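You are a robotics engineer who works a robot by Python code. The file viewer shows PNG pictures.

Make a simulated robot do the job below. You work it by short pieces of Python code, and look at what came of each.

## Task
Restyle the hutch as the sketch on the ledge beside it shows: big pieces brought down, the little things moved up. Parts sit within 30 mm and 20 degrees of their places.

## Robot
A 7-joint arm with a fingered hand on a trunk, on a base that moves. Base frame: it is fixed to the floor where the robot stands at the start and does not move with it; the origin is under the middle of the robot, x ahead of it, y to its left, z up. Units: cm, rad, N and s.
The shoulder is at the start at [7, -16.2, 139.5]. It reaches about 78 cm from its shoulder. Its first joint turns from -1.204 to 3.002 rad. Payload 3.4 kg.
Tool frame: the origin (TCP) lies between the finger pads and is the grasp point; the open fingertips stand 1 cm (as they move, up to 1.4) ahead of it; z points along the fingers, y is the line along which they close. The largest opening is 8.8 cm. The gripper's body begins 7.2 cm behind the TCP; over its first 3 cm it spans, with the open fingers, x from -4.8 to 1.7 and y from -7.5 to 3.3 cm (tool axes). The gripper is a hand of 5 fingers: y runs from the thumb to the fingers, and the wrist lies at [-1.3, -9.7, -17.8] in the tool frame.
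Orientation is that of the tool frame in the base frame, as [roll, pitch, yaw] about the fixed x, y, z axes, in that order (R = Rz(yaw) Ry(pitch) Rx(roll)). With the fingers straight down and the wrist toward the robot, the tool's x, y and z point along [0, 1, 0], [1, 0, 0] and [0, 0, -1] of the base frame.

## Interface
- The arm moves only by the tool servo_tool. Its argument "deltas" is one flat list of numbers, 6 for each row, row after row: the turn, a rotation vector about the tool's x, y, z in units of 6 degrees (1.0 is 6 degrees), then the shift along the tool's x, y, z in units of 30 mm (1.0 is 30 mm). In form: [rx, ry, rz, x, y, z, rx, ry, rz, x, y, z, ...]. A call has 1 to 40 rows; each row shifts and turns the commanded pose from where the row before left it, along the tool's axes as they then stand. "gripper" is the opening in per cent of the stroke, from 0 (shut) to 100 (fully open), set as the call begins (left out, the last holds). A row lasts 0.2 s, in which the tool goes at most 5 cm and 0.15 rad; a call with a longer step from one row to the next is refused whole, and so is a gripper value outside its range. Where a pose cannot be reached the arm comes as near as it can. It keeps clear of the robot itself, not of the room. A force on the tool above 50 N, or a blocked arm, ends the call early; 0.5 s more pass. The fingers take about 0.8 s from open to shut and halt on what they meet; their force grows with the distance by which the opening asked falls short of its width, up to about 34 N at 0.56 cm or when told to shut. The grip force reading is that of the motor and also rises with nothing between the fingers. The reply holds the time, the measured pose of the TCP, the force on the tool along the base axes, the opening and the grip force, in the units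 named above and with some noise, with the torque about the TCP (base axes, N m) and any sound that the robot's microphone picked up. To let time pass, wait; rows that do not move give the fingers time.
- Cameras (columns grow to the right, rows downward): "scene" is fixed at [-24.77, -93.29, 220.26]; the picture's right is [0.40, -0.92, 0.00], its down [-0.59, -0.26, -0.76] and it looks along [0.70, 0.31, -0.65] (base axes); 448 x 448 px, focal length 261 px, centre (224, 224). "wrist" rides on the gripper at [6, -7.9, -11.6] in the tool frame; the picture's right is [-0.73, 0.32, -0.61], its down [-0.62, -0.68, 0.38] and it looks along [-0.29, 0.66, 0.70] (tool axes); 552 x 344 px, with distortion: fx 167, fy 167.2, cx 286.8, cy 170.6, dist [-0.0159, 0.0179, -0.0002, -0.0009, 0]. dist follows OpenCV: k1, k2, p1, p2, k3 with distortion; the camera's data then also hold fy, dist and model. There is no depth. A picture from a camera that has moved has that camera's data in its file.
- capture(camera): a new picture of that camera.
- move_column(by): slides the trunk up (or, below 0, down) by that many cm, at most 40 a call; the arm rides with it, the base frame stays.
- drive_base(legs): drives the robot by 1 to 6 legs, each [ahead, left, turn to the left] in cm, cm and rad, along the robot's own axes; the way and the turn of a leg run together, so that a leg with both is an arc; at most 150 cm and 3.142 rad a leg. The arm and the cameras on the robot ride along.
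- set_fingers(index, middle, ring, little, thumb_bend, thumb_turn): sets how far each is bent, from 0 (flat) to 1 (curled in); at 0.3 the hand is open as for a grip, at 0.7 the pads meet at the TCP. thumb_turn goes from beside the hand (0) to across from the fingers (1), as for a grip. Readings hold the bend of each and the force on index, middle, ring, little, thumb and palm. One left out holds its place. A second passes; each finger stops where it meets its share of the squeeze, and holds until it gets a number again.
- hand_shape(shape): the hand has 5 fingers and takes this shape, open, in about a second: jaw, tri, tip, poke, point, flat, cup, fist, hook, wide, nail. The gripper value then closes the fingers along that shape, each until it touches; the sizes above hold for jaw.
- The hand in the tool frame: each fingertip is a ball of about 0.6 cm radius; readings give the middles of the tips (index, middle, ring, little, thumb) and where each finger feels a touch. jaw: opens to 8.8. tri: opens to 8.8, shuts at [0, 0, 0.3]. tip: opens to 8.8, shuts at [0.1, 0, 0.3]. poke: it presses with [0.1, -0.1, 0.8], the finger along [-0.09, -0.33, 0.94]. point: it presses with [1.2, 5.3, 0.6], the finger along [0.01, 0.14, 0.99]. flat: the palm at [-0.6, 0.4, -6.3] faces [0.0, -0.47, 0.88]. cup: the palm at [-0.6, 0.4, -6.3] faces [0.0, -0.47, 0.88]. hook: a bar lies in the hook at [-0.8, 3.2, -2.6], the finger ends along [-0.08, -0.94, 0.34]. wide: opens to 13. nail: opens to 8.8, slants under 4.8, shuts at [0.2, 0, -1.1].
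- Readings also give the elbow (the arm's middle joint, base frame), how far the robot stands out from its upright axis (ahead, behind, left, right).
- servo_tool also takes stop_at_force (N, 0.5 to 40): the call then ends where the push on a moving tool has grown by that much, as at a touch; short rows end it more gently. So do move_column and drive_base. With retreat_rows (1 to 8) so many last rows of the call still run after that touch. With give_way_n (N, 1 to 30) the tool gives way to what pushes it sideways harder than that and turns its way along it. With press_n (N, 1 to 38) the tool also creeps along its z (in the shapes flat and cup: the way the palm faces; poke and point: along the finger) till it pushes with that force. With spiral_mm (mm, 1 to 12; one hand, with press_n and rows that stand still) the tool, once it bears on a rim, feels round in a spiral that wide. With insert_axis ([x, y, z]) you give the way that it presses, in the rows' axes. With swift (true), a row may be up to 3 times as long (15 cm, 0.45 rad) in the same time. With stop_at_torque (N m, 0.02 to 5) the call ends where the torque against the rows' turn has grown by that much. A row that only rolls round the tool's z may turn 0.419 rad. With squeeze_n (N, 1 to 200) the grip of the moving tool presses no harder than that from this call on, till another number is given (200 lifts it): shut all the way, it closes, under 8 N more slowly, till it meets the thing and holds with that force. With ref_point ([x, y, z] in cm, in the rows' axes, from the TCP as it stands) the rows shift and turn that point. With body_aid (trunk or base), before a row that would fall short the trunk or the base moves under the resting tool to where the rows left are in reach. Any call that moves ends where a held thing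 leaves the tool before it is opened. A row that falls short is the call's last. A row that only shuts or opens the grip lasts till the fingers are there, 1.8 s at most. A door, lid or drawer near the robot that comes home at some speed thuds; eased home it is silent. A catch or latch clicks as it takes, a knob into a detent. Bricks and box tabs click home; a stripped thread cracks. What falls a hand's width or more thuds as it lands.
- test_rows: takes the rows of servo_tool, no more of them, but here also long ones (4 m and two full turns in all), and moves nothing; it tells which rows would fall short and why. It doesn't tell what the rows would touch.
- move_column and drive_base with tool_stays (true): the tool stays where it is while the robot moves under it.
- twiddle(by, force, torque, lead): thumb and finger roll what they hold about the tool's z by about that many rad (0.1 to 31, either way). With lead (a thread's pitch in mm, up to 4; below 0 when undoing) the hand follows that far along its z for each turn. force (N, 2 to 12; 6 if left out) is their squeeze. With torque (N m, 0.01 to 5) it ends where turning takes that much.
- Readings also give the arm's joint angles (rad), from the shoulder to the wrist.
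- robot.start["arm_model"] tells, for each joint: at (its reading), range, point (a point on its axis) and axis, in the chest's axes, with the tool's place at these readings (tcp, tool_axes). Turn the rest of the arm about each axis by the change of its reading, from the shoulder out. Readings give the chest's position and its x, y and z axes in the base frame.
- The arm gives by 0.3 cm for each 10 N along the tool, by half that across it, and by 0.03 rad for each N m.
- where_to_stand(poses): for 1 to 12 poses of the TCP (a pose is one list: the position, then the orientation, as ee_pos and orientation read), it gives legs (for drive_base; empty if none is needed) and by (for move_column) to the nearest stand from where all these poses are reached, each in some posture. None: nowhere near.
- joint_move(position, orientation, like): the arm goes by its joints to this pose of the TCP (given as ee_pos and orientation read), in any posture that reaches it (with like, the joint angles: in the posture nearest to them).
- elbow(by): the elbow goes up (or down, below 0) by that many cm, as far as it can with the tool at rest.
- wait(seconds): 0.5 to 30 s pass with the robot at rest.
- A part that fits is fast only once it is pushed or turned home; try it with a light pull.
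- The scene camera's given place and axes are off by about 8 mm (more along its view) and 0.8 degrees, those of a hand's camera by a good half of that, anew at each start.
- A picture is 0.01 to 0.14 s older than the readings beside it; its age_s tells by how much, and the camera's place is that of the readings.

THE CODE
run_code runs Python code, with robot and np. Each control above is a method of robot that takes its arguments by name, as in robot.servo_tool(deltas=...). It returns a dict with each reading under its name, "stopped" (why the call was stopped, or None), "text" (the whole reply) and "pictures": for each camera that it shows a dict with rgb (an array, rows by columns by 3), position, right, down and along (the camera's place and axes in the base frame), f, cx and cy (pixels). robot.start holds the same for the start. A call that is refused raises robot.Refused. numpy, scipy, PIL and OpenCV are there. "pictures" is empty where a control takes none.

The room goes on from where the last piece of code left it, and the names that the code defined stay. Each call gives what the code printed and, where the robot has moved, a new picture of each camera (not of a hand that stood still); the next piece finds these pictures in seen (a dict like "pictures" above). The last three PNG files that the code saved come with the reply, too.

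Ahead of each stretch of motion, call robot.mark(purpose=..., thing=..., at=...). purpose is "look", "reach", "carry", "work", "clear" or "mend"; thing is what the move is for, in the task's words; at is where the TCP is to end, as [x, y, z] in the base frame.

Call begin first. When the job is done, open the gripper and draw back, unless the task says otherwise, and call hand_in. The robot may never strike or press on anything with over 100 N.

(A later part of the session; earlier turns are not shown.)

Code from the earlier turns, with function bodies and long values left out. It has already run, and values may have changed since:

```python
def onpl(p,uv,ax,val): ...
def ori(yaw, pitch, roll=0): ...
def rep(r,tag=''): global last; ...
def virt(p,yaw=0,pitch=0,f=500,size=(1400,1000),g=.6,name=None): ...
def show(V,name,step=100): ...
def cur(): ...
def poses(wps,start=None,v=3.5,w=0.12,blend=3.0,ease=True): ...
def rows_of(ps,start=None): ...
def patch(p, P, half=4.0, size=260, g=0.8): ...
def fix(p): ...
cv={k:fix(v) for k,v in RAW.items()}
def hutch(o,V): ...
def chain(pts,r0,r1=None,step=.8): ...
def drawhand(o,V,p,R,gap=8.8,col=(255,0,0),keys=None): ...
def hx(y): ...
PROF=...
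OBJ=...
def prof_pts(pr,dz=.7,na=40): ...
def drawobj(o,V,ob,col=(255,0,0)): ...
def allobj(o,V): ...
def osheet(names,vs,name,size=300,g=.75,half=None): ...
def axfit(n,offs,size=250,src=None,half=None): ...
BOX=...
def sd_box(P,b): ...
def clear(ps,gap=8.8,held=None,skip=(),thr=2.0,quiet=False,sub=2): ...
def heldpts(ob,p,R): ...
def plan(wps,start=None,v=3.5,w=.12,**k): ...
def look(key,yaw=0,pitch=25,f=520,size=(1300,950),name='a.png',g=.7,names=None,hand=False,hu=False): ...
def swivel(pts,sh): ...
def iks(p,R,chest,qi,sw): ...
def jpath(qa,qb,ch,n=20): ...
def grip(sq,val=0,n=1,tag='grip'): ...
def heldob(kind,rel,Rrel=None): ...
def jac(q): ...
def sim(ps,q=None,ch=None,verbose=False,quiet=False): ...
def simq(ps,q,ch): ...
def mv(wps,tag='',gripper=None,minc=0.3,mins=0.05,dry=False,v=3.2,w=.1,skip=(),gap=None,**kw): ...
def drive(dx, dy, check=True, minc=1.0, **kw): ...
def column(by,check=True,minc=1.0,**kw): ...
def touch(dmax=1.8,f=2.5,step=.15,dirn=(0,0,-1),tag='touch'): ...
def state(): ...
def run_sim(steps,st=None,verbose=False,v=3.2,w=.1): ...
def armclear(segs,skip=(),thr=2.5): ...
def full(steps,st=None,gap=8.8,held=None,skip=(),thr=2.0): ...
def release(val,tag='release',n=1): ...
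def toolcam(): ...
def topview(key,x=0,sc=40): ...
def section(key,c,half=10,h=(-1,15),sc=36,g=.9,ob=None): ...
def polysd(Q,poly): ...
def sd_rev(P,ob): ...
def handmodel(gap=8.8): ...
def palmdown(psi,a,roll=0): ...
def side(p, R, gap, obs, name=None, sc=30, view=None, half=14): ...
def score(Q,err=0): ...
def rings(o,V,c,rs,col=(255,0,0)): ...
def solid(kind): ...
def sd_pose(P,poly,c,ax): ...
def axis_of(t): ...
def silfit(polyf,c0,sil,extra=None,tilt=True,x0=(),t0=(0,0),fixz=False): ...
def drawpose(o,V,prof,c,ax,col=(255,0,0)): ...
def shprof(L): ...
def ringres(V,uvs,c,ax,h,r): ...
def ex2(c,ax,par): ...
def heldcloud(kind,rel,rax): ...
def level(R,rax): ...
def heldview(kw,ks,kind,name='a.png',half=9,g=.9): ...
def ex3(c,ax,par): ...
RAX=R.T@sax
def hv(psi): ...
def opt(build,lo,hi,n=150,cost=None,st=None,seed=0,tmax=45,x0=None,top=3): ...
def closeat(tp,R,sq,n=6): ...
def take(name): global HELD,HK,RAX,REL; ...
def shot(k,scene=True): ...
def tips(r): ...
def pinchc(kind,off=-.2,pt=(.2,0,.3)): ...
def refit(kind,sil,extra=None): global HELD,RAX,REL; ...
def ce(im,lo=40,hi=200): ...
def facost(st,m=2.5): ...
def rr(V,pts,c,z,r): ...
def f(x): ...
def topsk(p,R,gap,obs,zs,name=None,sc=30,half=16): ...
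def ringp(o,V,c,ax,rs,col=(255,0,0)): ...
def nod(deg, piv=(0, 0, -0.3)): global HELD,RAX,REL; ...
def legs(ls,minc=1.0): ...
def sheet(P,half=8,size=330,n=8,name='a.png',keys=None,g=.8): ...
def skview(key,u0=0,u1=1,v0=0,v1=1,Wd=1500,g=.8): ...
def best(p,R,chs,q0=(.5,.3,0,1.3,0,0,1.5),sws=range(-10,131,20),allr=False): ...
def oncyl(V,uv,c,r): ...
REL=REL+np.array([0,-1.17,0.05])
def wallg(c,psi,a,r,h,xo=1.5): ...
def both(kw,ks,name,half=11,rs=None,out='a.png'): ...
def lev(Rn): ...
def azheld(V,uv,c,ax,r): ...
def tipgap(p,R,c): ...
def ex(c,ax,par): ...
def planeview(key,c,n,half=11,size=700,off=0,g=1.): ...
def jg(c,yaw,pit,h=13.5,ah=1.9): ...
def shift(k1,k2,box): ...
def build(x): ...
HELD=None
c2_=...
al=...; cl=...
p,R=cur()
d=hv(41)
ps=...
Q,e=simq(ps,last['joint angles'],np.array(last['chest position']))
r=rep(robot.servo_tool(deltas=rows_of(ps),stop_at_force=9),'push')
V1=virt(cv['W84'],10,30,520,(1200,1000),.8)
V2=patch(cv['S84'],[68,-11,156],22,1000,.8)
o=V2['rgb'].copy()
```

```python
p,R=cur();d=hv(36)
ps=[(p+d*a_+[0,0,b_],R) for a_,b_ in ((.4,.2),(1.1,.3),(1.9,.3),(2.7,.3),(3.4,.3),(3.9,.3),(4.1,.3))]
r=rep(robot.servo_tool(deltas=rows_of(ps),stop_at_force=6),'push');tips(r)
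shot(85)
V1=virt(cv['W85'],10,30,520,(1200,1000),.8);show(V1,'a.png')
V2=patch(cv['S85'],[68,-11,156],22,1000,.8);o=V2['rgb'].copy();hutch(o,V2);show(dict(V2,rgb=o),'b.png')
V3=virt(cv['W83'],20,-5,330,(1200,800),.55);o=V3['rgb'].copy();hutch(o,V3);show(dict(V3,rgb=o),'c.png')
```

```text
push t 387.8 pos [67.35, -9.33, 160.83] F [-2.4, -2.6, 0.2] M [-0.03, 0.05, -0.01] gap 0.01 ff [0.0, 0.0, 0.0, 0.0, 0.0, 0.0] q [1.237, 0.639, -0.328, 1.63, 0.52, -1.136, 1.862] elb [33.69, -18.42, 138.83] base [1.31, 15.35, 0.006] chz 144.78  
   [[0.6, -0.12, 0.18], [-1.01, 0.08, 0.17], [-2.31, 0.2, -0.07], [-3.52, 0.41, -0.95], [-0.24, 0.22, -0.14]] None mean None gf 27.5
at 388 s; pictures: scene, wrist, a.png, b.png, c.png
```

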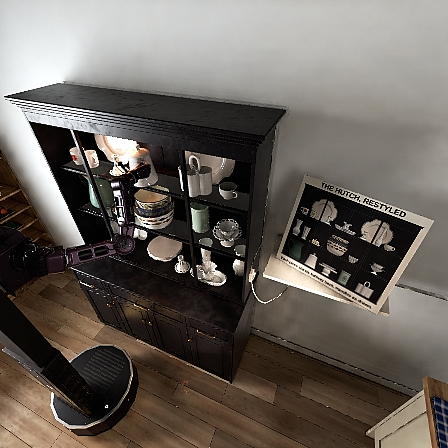

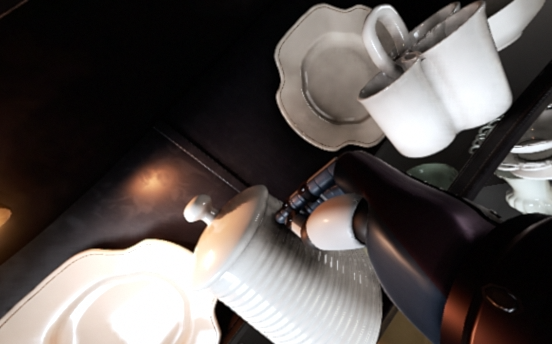

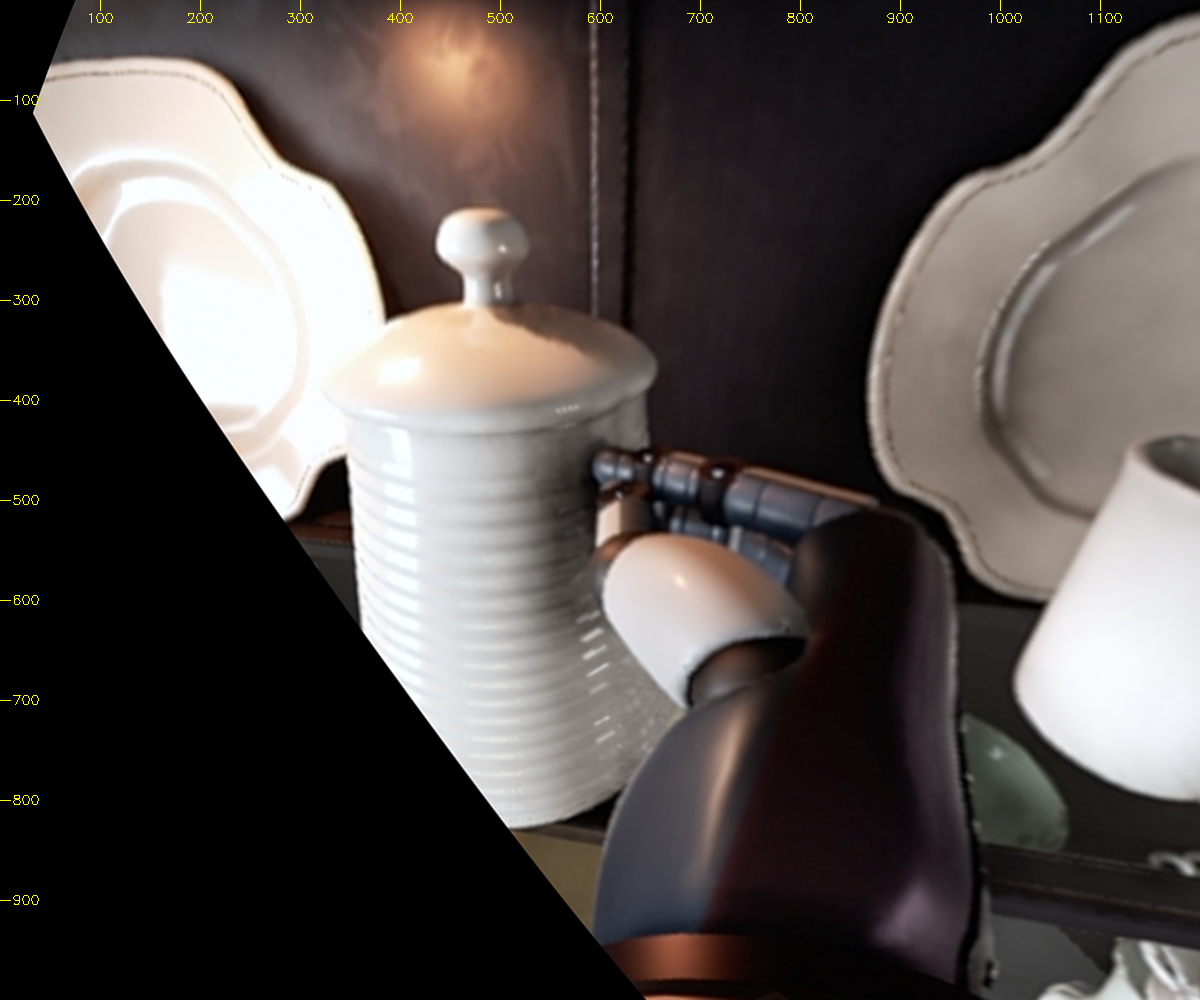

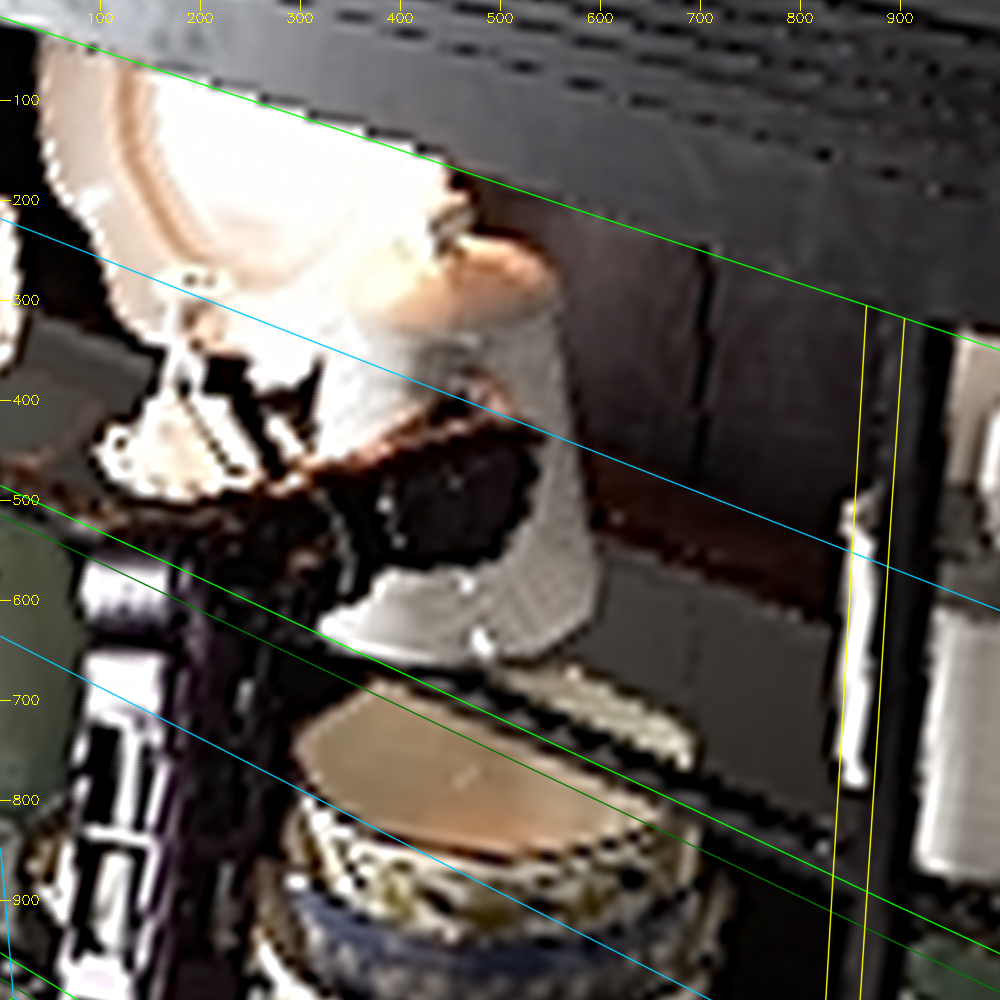

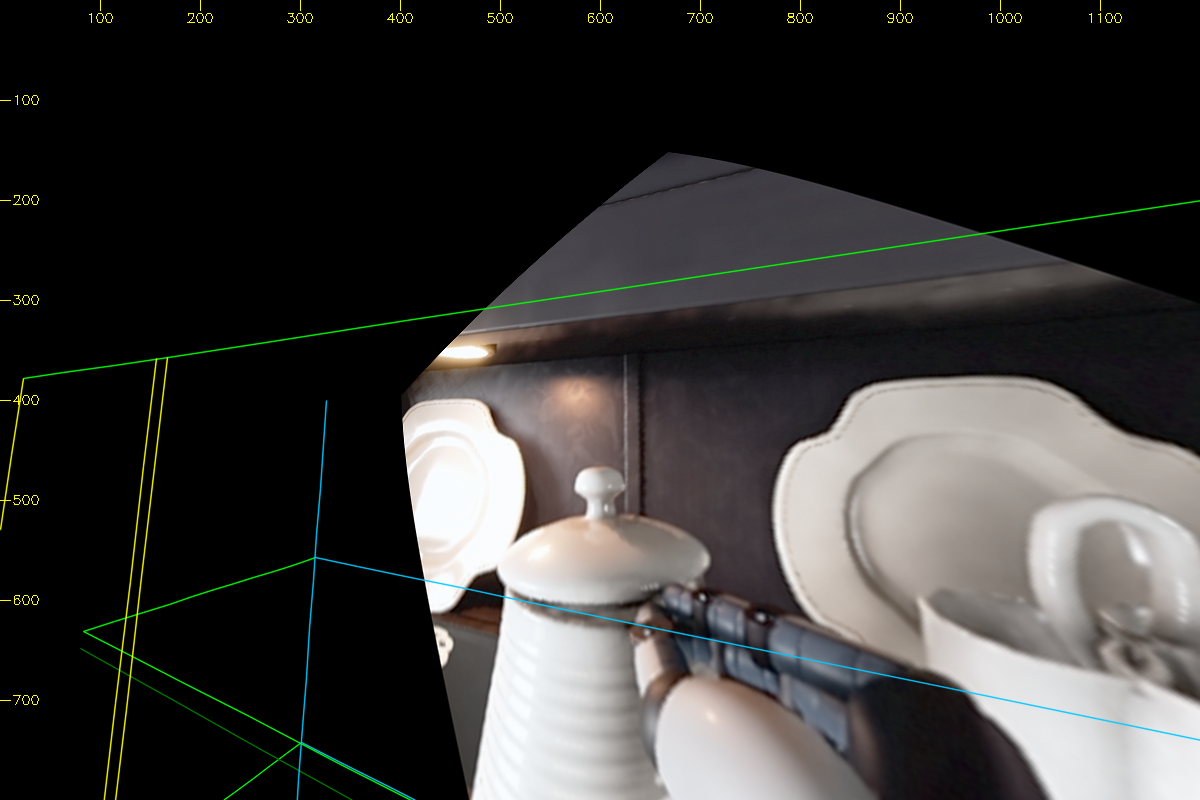

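```python
c,_,_=silfit(lambda x:solid('jar'),[71.5,-4.7,147.75],[(V1,[(348,450),(355,550),(360,620),(520,828),(600,800),(684,712),(647,405),(657,366),(436,243),(528,243),(482,207)],1.),(V2,[(314,420),(330,635),(430,668),(520,660),(600,590),(560,330),(580,450)],.4)],tilt=False,fixz=True)
jm=np.array([c[0],c[1],147.75]);OBJ['jar']=('jar',*jm)
print('knob',onpl(V1,(482,243),0,c[0]))
for x_ in (59.7,60.3,61): print('header',x_,onpl(V3,(700,312),0,x_),onpl(V2,(700,247),0,x_+.2))
print('ceiling',onpl(V3,(630,355),0,88),'lamp',onpl(V3,(465,352),2,175),onpl(V3,(465,352),2,176))
BOX['head']=(59.6,62.3,-68,54,173.5,190)
KN=jm+[0,0,18.95]
def kg(c,yaw,pit,rho): R=ori(yaw,pit,-rho);return c-R@np.array([-.2,0,.2]),R
g,Rg=kg(KN,35,5,25);print(Rg.round(2))
p0,R0=cur()
for yw,pit,rho in ((30,5,25),(38,5,25),(38,3,25),(45,5,25)):
    g,Rg=kg(KN,yw,pit,rho);s=full([('arm',[(p0-hv(40)*3,R0),(g-Rg[:,2]*7,Rg),(g,Rg),(g+[0,0,1.6],Rg)])],gap=5,skip=('jar',),thr=3)
```

```text
fit c [ 71.02  -4.61 147.75] axis [-0.  0.  1.] tilt 0.0 par [] rms 0.11
knob [ 71.02  -4.44 166.69]
header 59.7 [ 59.7  -15.58 174.32] [ 59.9  -28.04 175.35]
header 60.3 [ 60.3  -15.56 174.53] [ 60.5  -27.57 175.03]
header 61 [ 61.   -15.52 174.77] [ 61.2  -27.02 174.66]
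ceiling [ 88.    -5.58 179.57] lamp [ 64.05  -1.19 175.  ] [ 67.43   1.91 176.  ]
[[-0.18  0.55  0.82]
 [ 0.39 -0.72  0.57]
 [ 0.9   0.42 -0.09]]
 arm {'lim': 0.26, 'j': 6.0, 'sig': 10.86, 'j2': 0.7, 'j6': -0.95, 'j4': 1.4, 'step': 0.11} err 0 step 0.11 end [ 1.47  0.49 -0.52  1.4   0.24 -0.95  1.66] sw 37
score 0.22 {'lim': 0.26, 'j': 6.0, 'sig': 10.86, 'j2': 0.7, 'j6': -0.95, 'j4': 1.4, 'step': 0.11}
clear(10 rows): [(2.3, 'head', 'cam', 9), (2.9, 'ceil', 'cam', 9)]
forearm: []
 arm {'lim': 0.28, 'j': 6.0, 'sig': 9.11, 'j2': 0.7, 'j6': -0.84, 'j4': 1.35, 'step': 0.09} err 0 step 0.09 end [ 1.47  0.52 -0.49  1.35  0.47 -0.84  1.51] sw 34
score 0.24 {'lim': 0.28, 'j': 6.0, 'sig': 9.11, 'j2': 0.7, 'j6': -0.84, 'j4': 1.35, 'step': 0.09}
clear(10 rows): [(2.5, 'head', 'cam', 9)]
forearm: []
 arm {'lim': 0.28, 'j': 6.0, 'sig': 9.08, 'j2': 0.7, 'j6': -0.81, 'j4': 1.36, 'step': 0.09} err 0 step 0.09 end [ 1.44  0.51 -0.47  1.36  0.44 -0.81  1.54] sw 34
score 0.24 {'lim': 0.28, 'j': 6.0, 'sig': 9.08, 'j2': 0.7, 'j6': -0.81, 'j4': 1.36, 'step': 0.09}
clear(10 rows): [(2.7, 'head', 'cam', 9)]
forearm: []
 arm {'lim': 0.28, 'j': 6.0, 'sig': 7.6, 'j2': 0.72, 'j6': -0.76, 'j4': 1.28, 'step': 0.11} err 0 step 0.11 end [ 1.48  0.53 -0.47  1.28  0.71 -0.77  1.33] sw 33
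score 0.22 {'lim': 0.28, 'j': 6.0, 'sig': 7.6, 'j2': 0.72, 'j6': -0.76, 'j4': 1.28, 'step': 0.11}
clear(11 rows): [(2.4, 'head', 'cam', 10)]
forearm: []
at 388 s; pictures: none, as the robot has not moved
```

```python
BOX['head']=(59.8,62.6,-68,54,174.3,190);BOX['ceil']=(59.2,92,-68,54,177.5,190)
KN=np.array([71.02,-4.52,166.7])
robot.mark(purpose='reach',thing='lid of the jar',at=[70.9,-4.6,166.9])
g,Rg=kg(KN+[0,0,.1],34,3,23)
r=mv([(p0-hv(40)*3,R0,1.5),(g-Rg[:,2]*8+[0,0,.3],Rg,2.2)],'pre',gap=1,skip=('jar',),squeeze_n=9)
r=rep(robot.set_fingers(index=.5,middle=.5,ring=.28,little=.2,thumb_bend=.5),'spread');tips(r)
shot(86);Vs=both('W86','S86','jar',half=13)
Vk=patch(cv['W86'],KN,5,700,.9);o=Vk['rgb'].copy();drawobj(o,Vk,OBJ['jar']);show(dict(Vk,rgb=o),'b.png')
```

```text
clear(8 rows): []
  joints 0.27 {'lim': 0.27, 'j': 6.0, 'sig': 11.08, 'j2': 0.7, 'j6': -1.02, 'j4': 1.63, 'step': 0.05} step 0.05
pre t 390.7 pos [64.5, -9.07, 167.47] F [-0.2, -0.2, 0.0] M [-0.04, -0.01, 0.05] gap 0.01 ff [0.0, 0.0, 0.1, 0.0, 0.1, 0.0] q [1.33, 0.7, -0.394, 1.689, 0.443, -1.019, 1.665] elb [33.27, -19.78, 141.4] base [1.31, 15.36, 0.006] chz 144.6  
spread t 392.0 pos [64.51, -9.02, 167.45] F [-0.1, 1.1, -0.7] M [-0.04, 0.01, 0.0] gap 1.74 ff [0.0, 0.1, 0.1, 0.0, 0.1, 0.0] q [1.33, 0.7, -0.394, 1.689, 0.442, -1.019, 1.665] elb [33.27, -19.78, 141.4] base [1.31, 15.36, 0.006] chz 144.6  
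   [[0.36, 0.88, 0.51], [-0.85, 1.25, 0.26], [-2.2, 2.04, 0.54], [-3.72, 2.24, -0.73], [-0.26, -2.33, 0.27]] None mean [0.05, -0.08, -0.02] gf 0.0
at 392 s; pictures: scene, wrist, a.png, b.png
```

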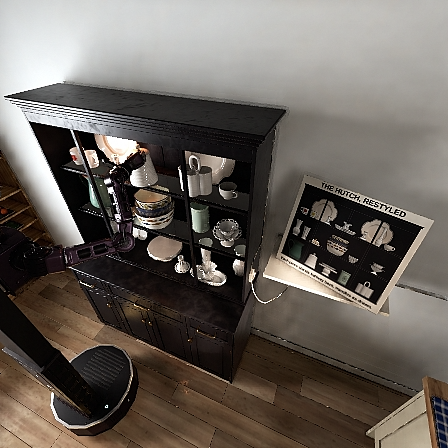

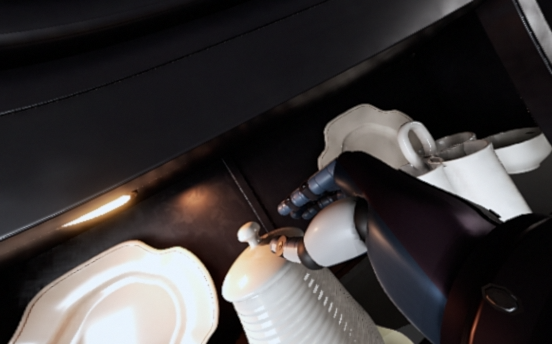

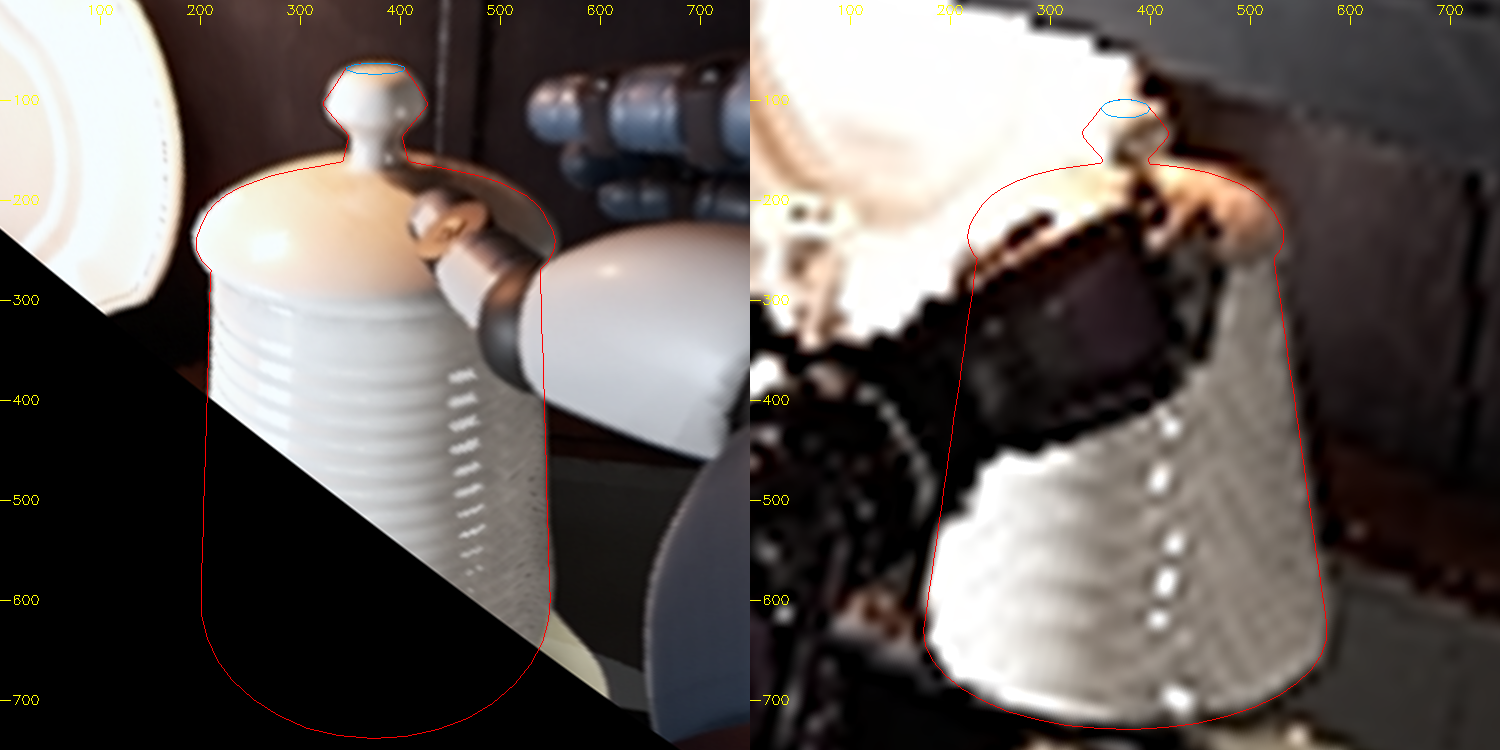

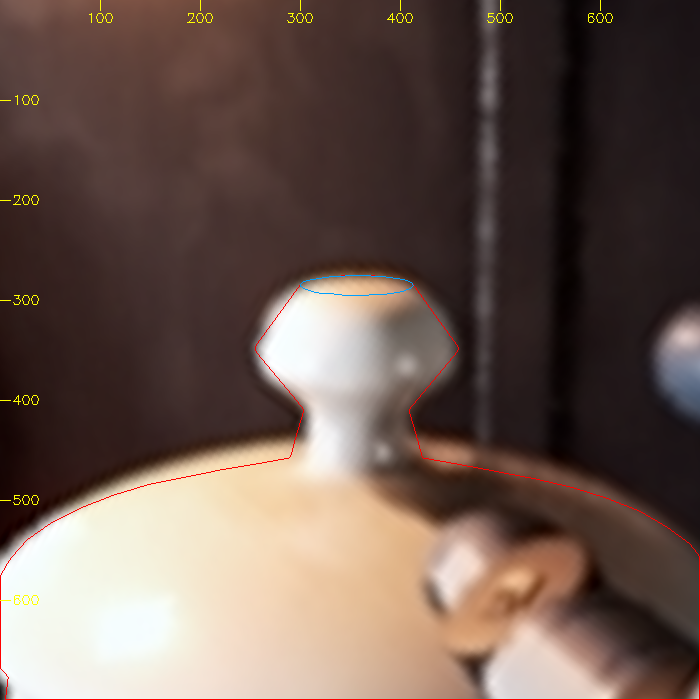

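```python
print(last['bend'],last['text'][-300:])
r=rep(robot.wait(seconds=.7),'w');tips(r);print(r['bend'])
```

```text
[0.62, 0.64, 0.55, 0.56, 0.59, 1.0] 689, 0.442, -1.019, 1.665]
elbow: [33.27, -19.78, 141.4]
trunk travel left (down, up): [-93.3, 0.7]
robot x, y, heading: [1.31, 15.36, 0.006]
stands out: [65.7, 26.1, 26.1, 42.9]
chest position: [1.66, 15.04, 144.6]
chest axes: [[1.0, 0.0092, -0.0009], [-0.0092, 1.0, 0.0019], [0.0009, -0.0019, 1.0]]
w t 392.7 pos [64.51, -9.03, 167.45] F [-0.4, 0.4, -0.4] M [-0.02, 0.01, 0.0] gap 2.86 ff [0.0, 0.1, 0.1, 0.0, 0.0, 0.1] q [1.33, 0.7, -0.394, 1.689, 0.442, -1.019, 1.665] elb [33.27, -19.78, 141.4] base [1.31, 15.36, 0.006] chz 144.6  
   [[0.46, 1.53, 0.57], [-0.94, 1.99, 0.3], [-2.21, 3.19, 0.52], [-3.47, 3.46, -1.05], [-0.3, -2.79, 0.17]] None mean [0.25, 0.09, -0.21] gf 0.1
[0.59, 0.58, 0.44, 0.45, 0.53, 1.0]
at 393 s; pictures: scene, wrist
```

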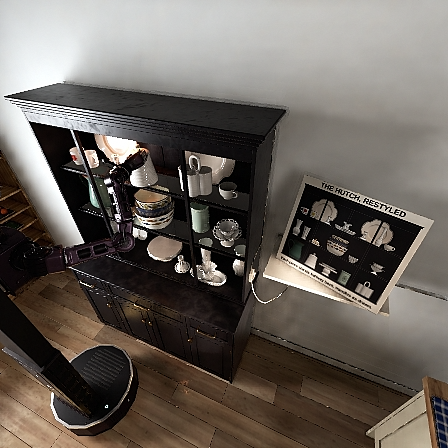

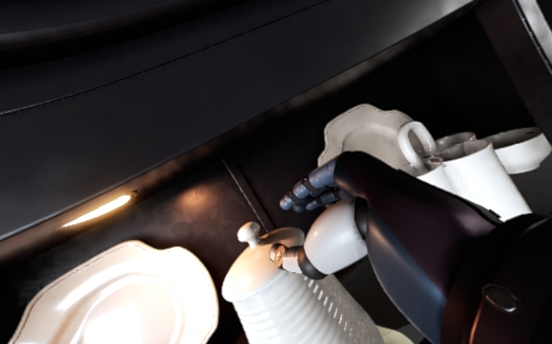

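```python
r=rep(robot.wait(seconds=1.4),'w');tips(r);print(r['bend'])
LID=('lid',jm[0],jm[1],162.75)
def tipclear(p,R,ob): return [round(float(sd_rev(np.array([p+R@np.array(t_)]),ob)[0]-.6),2) for t_ in last['fingertips']]
W=[(g-Rg[:,2]*2+[0,0,.25],Rg,1.6),(g,Rg,.7)]
cl_=np.array([tipclear(p_,R_,LID) for p_,R_ in poses(W,v=3.2,w=.1)]).min(0);print(cl_)
assert cl_.min()>.3
r=mv(W,'in',gap=4.4,skip=('jar',),stop_at_force=2);assert not r['stopped']
shot(87,False)
r=rep(robot.set_fingers(index=.72,middle=.68,thumb_bend=.72),'close');tips(r);print(r['bend'])
r=rep(robot.wait(seconds=.6),'w');tips(r);print(r['bend'])
OBJ['lid']=LID;OBJ['jar']=('jarb',*jm);take('lid');shot(88);Vs=heldview('W88','S88','lid',half=8)
```

```text
w t 394.1 pos [64.51, -9.02, 167.45] F [0.0, 0.4, 0.1] M [0.0, -0.03, -0.01] gap 4.01 ff [0.1, 0.0, 0.1, 0.0, 0.0, 0.0] q [1.33, 0.7, -0.394, 1.689, 0.442, -1.019, 1.665] elb [33.27, -19.78, 141.4] base [1.31, 15.36, 0.006] chz 144.6  
   [[0.57, 2.57, 0.47], [-0.81, 2.79, 0.33], [-2.31, 5.01, -0.03], [-3.78, 5.09, -1.83], [-0.3, -2.79, 0.17]] None mean [0.01, 0.24, -0.08] gf 0.1
[0.5, 0.5, 0.31, 0.26, 0.5, 1.0]
[0.89 0.81 2.59 1.8  0.55]
clear(9 rows): []
  joints 0.28 {'lim': 0.39, 'j': 6.0, 'sig': 10.39, 'j2': 0.7, 'j6': -0.9, 'j4': 1.44, 'step': 0.05} step 0.05
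in t 397.7 pos [71.05, -4.24, 167.02] F [0.5, 0.0, 0.3] M [-0.01, -0.02, -0.02] gap 5.5 ff [0.0, 0.0, 0.1, 0.0, 0.1, 0.0] q [1.415, 0.513, -0.494, 1.435, 0.298, -0.895, 1.676] elb [36.15, -14.92, 142.6] base [1.31, 15.36, 0.006] chz 144.56  
close t 399.0 pos [71.02, -4.26, 167.02] F [0.1, 0.6, 0.2] M [-0.05, -0.04, 0.0] gap 1.69 ff [0.0, 3.1, 0.0, 0.0, 4.2, 0.1] q [1.415, 0.513, -0.494, 1.435, 0.298, -0.895, 1.676] elb [36.15, -14.92, 142.6] base [1.31, 15.36, 0.006] chz 144.56  
   [[0.74, 2.26, 0.62], [-0.98, 2.22, 0.6], [-2.34, 5.32, -0.08], [-3.88, 5.3, -1.98], [0.02, -0.81, 0.27]] [None, [-0.86, 1.82, 0.67], None, None, [0.18, -0.37, 0.31]] mean [-0.32, 0.13, -0.45] gf 3.3
[0.51, 0.53, 0.28, 0.2, 0.69, 1.0]
w t 399.6 pos [71.06, -4.25, 166.98] F [-1.0, 1.1, -0.4] M [-0.01, 0.0, -0.04] gap 1.26 ff [2.9, 3.0, 0.1, 0.1, 6.8, 0.0] q [1.415, 0.513, -0.494, 1.435, 0.298, -0.895, 1.674] elb [36.15, -14.92, 142.6] base [1.31, 15.35, 0.006] chz 144.55  
   [[0.73, 1.95, 0.6], [-1.0, 2.33, 0.63], [-2.34, 5.32, -0.08], [-3.88, 5.3, -1.98], [0.03, -0.69, 0.26]] [[0.52, 1.72, 0.3], [-0.81, 1.87, 0.56], None, None, [0.15, -0.27, 0.33]] mean [-0.64, 0.37, -0.13] gf 6.1
[0.54, 0.53, 0.28, 0.2, 0.74, 1.0]
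held base [ 71.02  -4.61 162.75] axis [-0. -0.  1.]
at 400 s; pictures: scene, wrist, a.png
```

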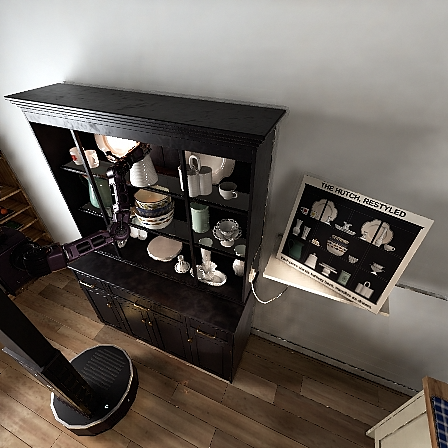

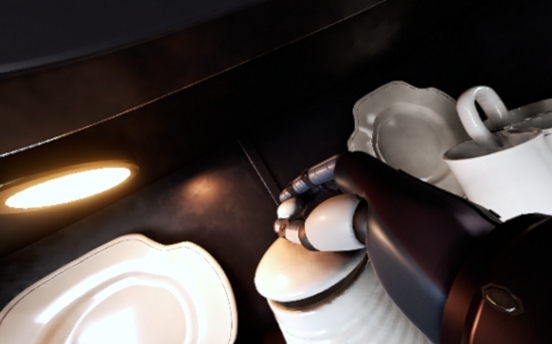

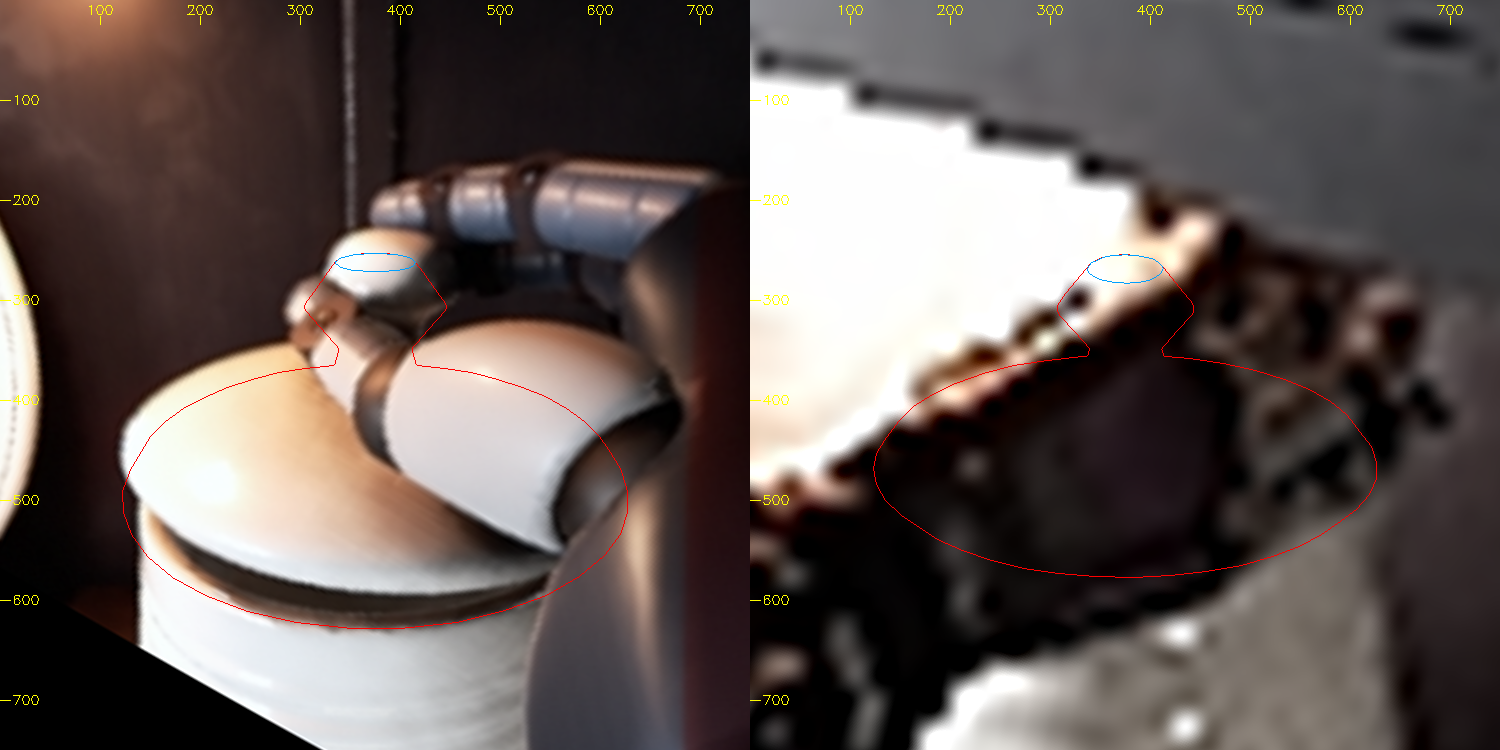

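```python
r=rep(robot.set_fingers(thumb_bend=.85),'firm');tips(r)
robot.mark(purpose='carry',thing='lid of the jar',at=[70,-7.4,102.3])
p,R=cur();print('cam',p+R@np.array([6.5,-6.7,-11.65]))
r=mv([(p+[0,0,1.2],R,.5)],'lift',skip=('jar',),gap=3,stop_at_force=4);tips(r)
shot(89);Vs=heldview('W89','S89','lid',half=8)
```

```text
firm t 400.5 pos [71.05, -4.25, 167.0] F [0.2, 0.4, 0.4] M [0.0, 0.01, -0.01] gap 1.24 ff [3.4, 3.5, 0.1, 0.0, 8.0, 0.0] q [1.415, 0.513, -0.494, 1.435, 0.298, -0.897, 1.676] elb [36.15, -14.92, 142.6] base [1.31, 15.36, 0.006] chz 144.55  
   [[0.68, 2.12, 0.56], [-1.0, 2.33, 0.63], [-2.34, 5.32, -0.08], [-3.88, 5.3, -1.98], [0.11, -0.64, 0.27]] [[0.54, 1.94, 0.31], [-0.82, 2.01, 0.6], None, None, [0.25, -0.24, 0.19]] mean [-0.25, 0.14, 0.03] gf 7.8
cam [ 56.67  -3.43 170.93]
clear(5 rows): []
  joints 0.31 {'lim': 0.52, 'j': 6.0, 'sig': 10.18, 'j2': 0.51, 'j6': -0.88, 'j4': 1.39, 'step': 0.02} step 0.02
lift t 401.9 pos [71.1, -4.2, 168.26] F [0.0, 0.7, -2.1] M [0.03, 0.02, 0.04] gap 1.05 ff [3.5, 3.3, 0.0, 0.1, 6.4, 0.1] q [1.45, 0.501, -0.496, 1.401, 0.312, -0.902, 1.656] elb [36.52, -14.38, 143.71] base [1.31, 15.36, 0.006] chz 144.55  
   [[0.68, 2.02, 0.51], [-1.18, 2.16, 0.54], [-2.34, 5.32, -0.08], [-3.88, 5.3, -1.98], [0.14, -0.43, 0.2]] [[0.44, 1.94, 0.29], [-0.96, 2.11, 0.39], None, None, [0.17, 0.03, 0.13]] mean None gf 6.6
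held base [ 71.06  -4.56 164.03] axis [-0.  0.  1.]
at 402 s; pictures: scene, wrist, a.png
```

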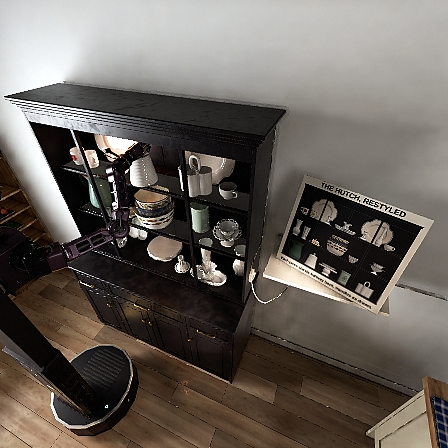

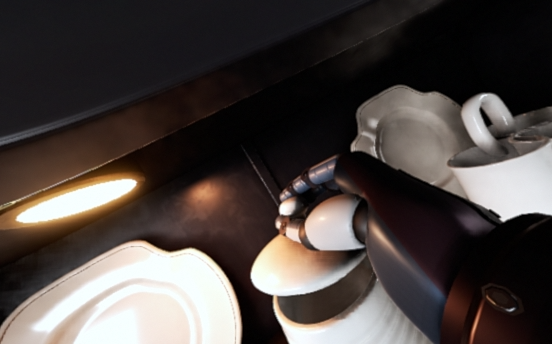

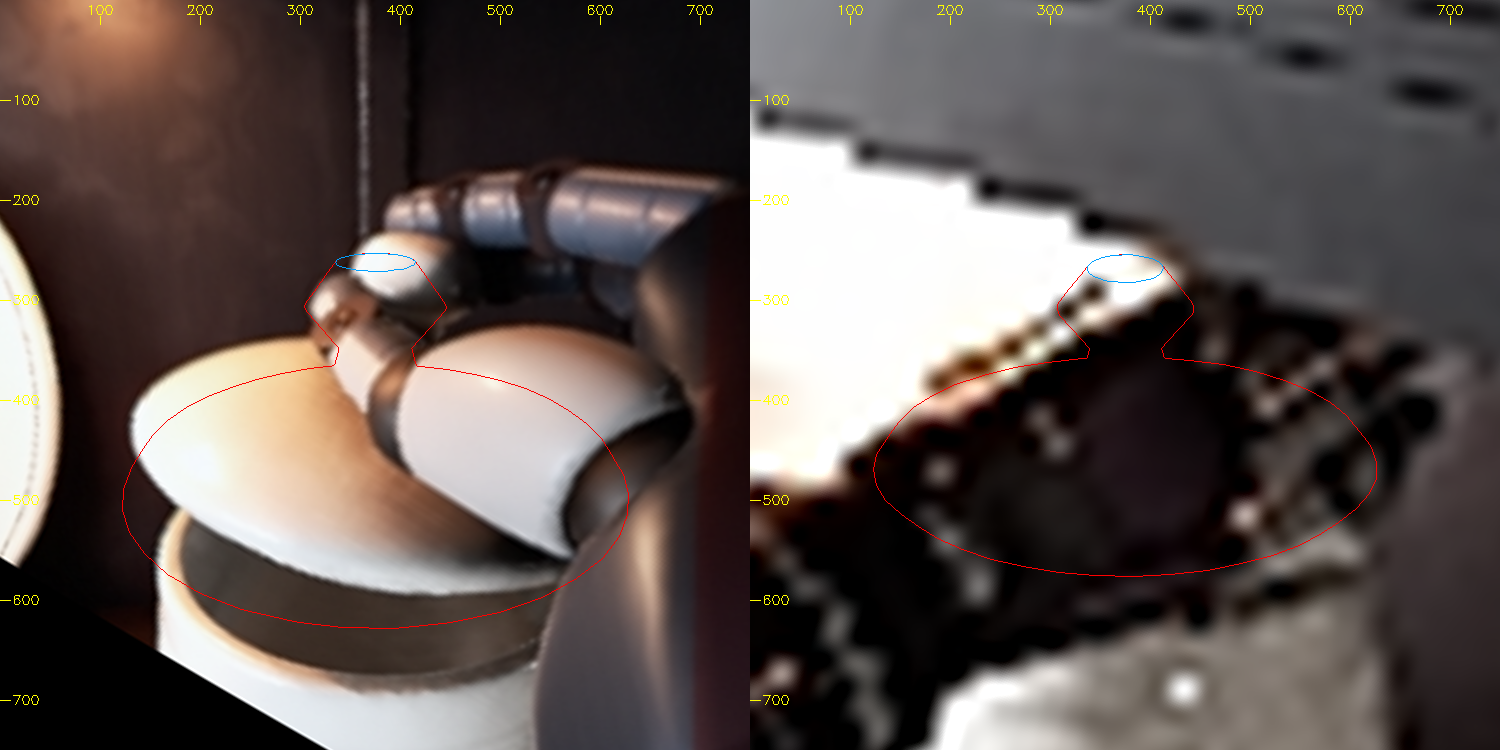

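```python
p,R=cur()
def ex(c,ax,par): return list((c+ax*4.0-(p+R@np.array([-.15,1.1,0.05])))*.8)
refit('lid',[(Vs[0],[(131,425),(150,385),(210,352),(280,338),(160,490),(250,555),(350,588),(450,597),(530,590),(400,231),(352,262),(455,255)],1.)],ex)
Vs=heldview('W89','S89','lid',half=8)
c=p+R@REL;ax=R@RAX;print('low edge over rim',c[2]-4.5*np.hypot(*ax[:2])-162.8)
p0,R0=p,R;ST=np.array([72.7,-7.4,97.35])
def build(x):
    bx,by,cz,z1,yw,yt,y1=x
    Rl=lev(ori(yw,3,-23));Rt=lev(ori(yt,3,-23));t=ST+[-2.5,0,.6]-Rt@REL;dx=bx-1.3
    S=[('arm',[(p0+[-.5,0,.9],R0),(p0+[-6,-1.5,.9],Rl),((54-dx,-8,167),Rl)])]
    if np.hypot(dx,by-15.4)>2: S+=[('base',[dx,by-15.4,0])]
    S+=[('arm',[((53.5,-7.4,z1),Rl)]),('base',[0,0,cz-144.6])]
    return S+[('arm',[((58,-7.4,105.5),Rt),(t+[0,0,1.5],Rt),(t,Rt)])]
x=opt(build,[-5,15.3,105,138,30,20,0],[1.3,15.5,115,148,42,36,1],n=100,tmax=35,cost=lambda x,s:.02*(abs(x[0]-1.3)>2))
s=full(build(x),gap=3,held=HELD,skip=('stand',));print(s['R'].round(2))
```

```text
fit c [ 71.67  -4.57 164.38] axis [-0.02 -0.17  0.99] tilt 9.8 par [] rms 0.05
held base [ 71.67  -4.57 164.38] axis [-0.02 -0.17  0.99]
low edge over rim 0.8138679823928499
0.187 [  0.1  15.5 109.1 140.8  38.   31.    0.3] 0.19 {'lim': 0.19, 'j': 4.0, 'sig': 9.27, 'j2': 1.03, 'j6': -0.47, 'j4': 1.4, 'step': 0.14} [ 0.61  0.5  -0.3   1.64 -0.2  -0.47  1.79]
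0.185 [  0.9  15.4 108.8 140.7  38.   30.3   0.4] 0.19 {'lim': 0.19, 'j': 4.0, 'sig': 9.07, 'j2': 1.04, 'j6': -0.49, 'j4': 1.4, 'step': 0.14} [ 0.62  0.49 -0.29  1.64 -0.21 -0.49  1.79]
0.185 [  0.7  15.4 108.8 140.6  38.2  27.8   0.5] 0.19 {'lim': 0.19, 'j': 4.0, 'sig': 9.13, 'j2': 1.04, 'j6': -0.54, 'j4': 1.4, 'step': 0.14} [ 0.61  0.46 -0.28  1.65 -0.28 -0.54  1.8 ]
100 tries
 arm {'lim': 0.26, 'j': 6.0, 'sig': 10.25, 'j2': 0.93, 'j6': -0.9, 'j4': 1.4, 'step': 0.12} err 0 step 0.12 end [ 1.3   0.93 -0.36  2.02  0.69 -1.16  1.63] sw 40
 arm {'lim': 0.19, 'j': 4.0, 'sig': 9.27, 'j2': 1.03, 'j6': -0.65, 'j4': 2.02, 'step': 0.14} err 0 step 0.14 end [ 0.15  0.86 -0.02  2.31  0.04 -0.65  1.88] sw 51
 arm {'lim': 0.21, 'j': 4.0, 'sig': 10.24, 'j2': 0.86, 'j6': -0.47, 'j4': 1.64, 'step': 0.13} err 0 step 0.13 end [ 0.61  0.5  -0.3   1.64 -0.2  -0.47  1.79] sw 34
score 0.19 {'lim': 0.19, 'j': 4.0, 'sig': 9.27, 'j2': 1.03, 'j6': -0.47, 'j4': 1.4, 'step': 0.14}
clear(8 rows): [(1.1, 'o:jar', 'HELD', 0), (1.7, 'head', 'fing', 2)]
clear(11 rows): []
clear(13 rows): [(1.9, 'o:bowls', 'HELD', 3)]
clear(8 rows): []
forearm: []
[[-0.13  0.51  0.85]
 [ 0.51 -0.7   0.5 ]
 [ 0.85  0.5  -0.16]]
at 402 s; pictures: a.png
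```

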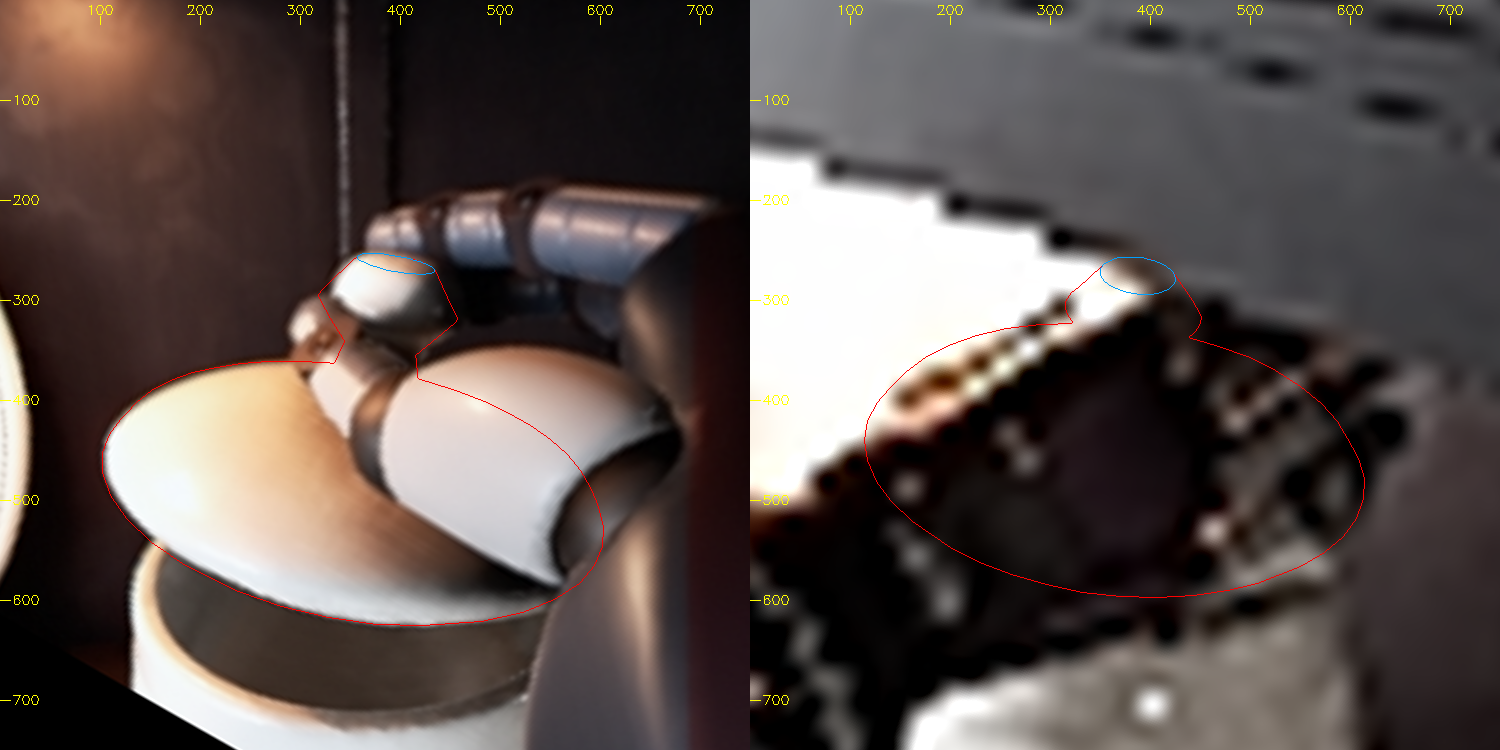

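```python
Rl=lev(ori(36,3,-23));Rt=lev(ori(31,3,-23));t=ST+[-2.5,0,.6]-Rt@REL
r=mv([(p0+[-.3,0,.7],Rl,.6),(p0+[-9,-1.5,.7],Rl,1.6)],'off',gap=3,stop_at_force=3,w=.08);tips(r);assert not r['stopped']
shot(90)
r=mv([((53.5,-7.4,166),Rl,2.6),((53,-7.4,141.5),Rl,3)],'down',gap=3);tips(r)
assert r['gripper_force']>4 and r['finger_gap']>.5
r=column(-35.5);tips(r)
r=mv([((58,-7.4,105.5),Rt),(t+[0,0,1.6],Rt,2)],'in',gap=3);tips(r)
shot(91);Vs=heldview('W91','S91','lid',half=9)
Vj=both('W90','S90','jar',half=12,out='b.png')
```

```text
clear(10 rows): [(0.9, 'o:jar', 'HELD', 0)]
  joints 0.26 {'lim': 0.31, 'j': 6.0, 'sig': 9.45, 'j2': 0.72, 'j6': -0.88, 'j4': 1.37, 'step': 0.07} step 0.07
off t 406.4 pos [61.71, -5.7, 168.96] F [-0.7, 0.3, -2.1] M [0.02, 0.0, 0.0] gap 0.97 ff [3.3, 3.4, 0.0, 0.0, 5.6, 0.1] q [1.44, 0.735, -0.48, 1.761, 0.541, -1.119, 1.562] elb [32.8, -20.46, 143.99] base [1.31, 15.36, 0.006] chz 144.55  
   [[0.68, 2.02, 0.51], [-1.18, 2.16, 0.54], [-2.34, 5.32, -0.08], [-3.88, 5.3, -1.98], [0.14, -0.43, 0.2]] [[0.6, 1.89, 0.3], [-0.89, 2.0, 0.39], None, None, [0.19, 0.01, -0.02]] mean None gf 6.0
clear(14 rows): []
  joints 0.15 {'lim': 0.15, 'j': 4.0, 'sig': 8.73, 'j2': 1.03, 'j6': -0.73, 'j4': 1.76, 'step': 0.14} step 0.14
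down t 410.5 pos [53.15, -7.46, 141.51] F [-0.1, -0.1, -2.3] M [0.05, 0.0, -0.02] gap 0.82 ff [2.8, 3.4, 0.0, 0.1, 5.3, 0.0] q [0.155, 0.883, -0.026, 2.339, -0.007, -0.721, 1.934] elb [14.84, -24.33, 125.62] base [1.31, 15.36, 0.006] chz 144.65  
   [[0.68, 2.02, 0.51], [-1.18, 2.16, 0.54], [-2.34, 5.32, -0.08], [-3.88, 5.3, -1.98], [0.32, -0.32, 0.17]] [[0.48, 1.81, 0.22], [-1.01, 1.98, 0.54], None, None, [0.25, 0.14, -0.07]] mean None gf 5.7
clear(19 rows): [(2.3, 'o:bowls', 'HELD', 4)]
column t 415.4 pos [53.18, -7.58, 106.04] F [0.7, 0.2, -3.4] M [0.03, -0.02, 0.01] gap 0.48 ff [3.3, 3.6, 0.1, 0.0, 5.9, 0.1] q [0.157, 0.89, -0.026, 2.339, -0.007, -0.719, 1.943] elb [14.63, -25.01, 90.36] base [1.31, 15.36, 0.006] chz 109.15  
   [[0.57, 1.81, 0.51], [-1.18, 2.16, 0.54], [-2.34, 5.32, -0.08], [-3.88, 5.3, -1.98], [0.18, 0.02, 0.02]] [[0.44, 1.72, 0.06], [-0.96, 2.0, 0.52], None, None, [0.16, 0.37, -0.05]] mean None gf 6.5
clear(10 rows): []
  joints 0.17 {'lim': 0.17, 'j': 4.0, 'sig': 10.04, 'j2': 0.89, 'j6': -0.51, 'j4': 1.65, 'step': 0.09} step 0.09
in t 418.6 pos [69.89, -6.25, 103.41] F [-0.9, -0.3, -2.2] M [0.02, -0.03, 0.01] gap 0.43 ff [2.8, 3.5, 0.1, 0.0, 5.5, 0.0] q [0.644, 0.534, -0.321, 1.655, -0.188, -0.52, 1.812] elb [27.08, -15.81, 89.28] base [1.31, 15.36, 0.006] chz 109.16  
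   [[0.57, 1.81, 0.51], [-1.1, 2.26, 0.68], [-2.34, 5.32, -0.08], [-3.88, 5.3, -1.98], [0.18, 0.02, 0.02]] [[0.38, 1.83, 0.22], [-1.02, 2.02, 0.59], None, None, [0.19, 0.52, -0.1]] mean None gf 5.7
held base [70.3  -7.28 99.63] axis [ 0. -0.  1.]
at 419 s; pictures: scene, wrist, a.png, b.png
```

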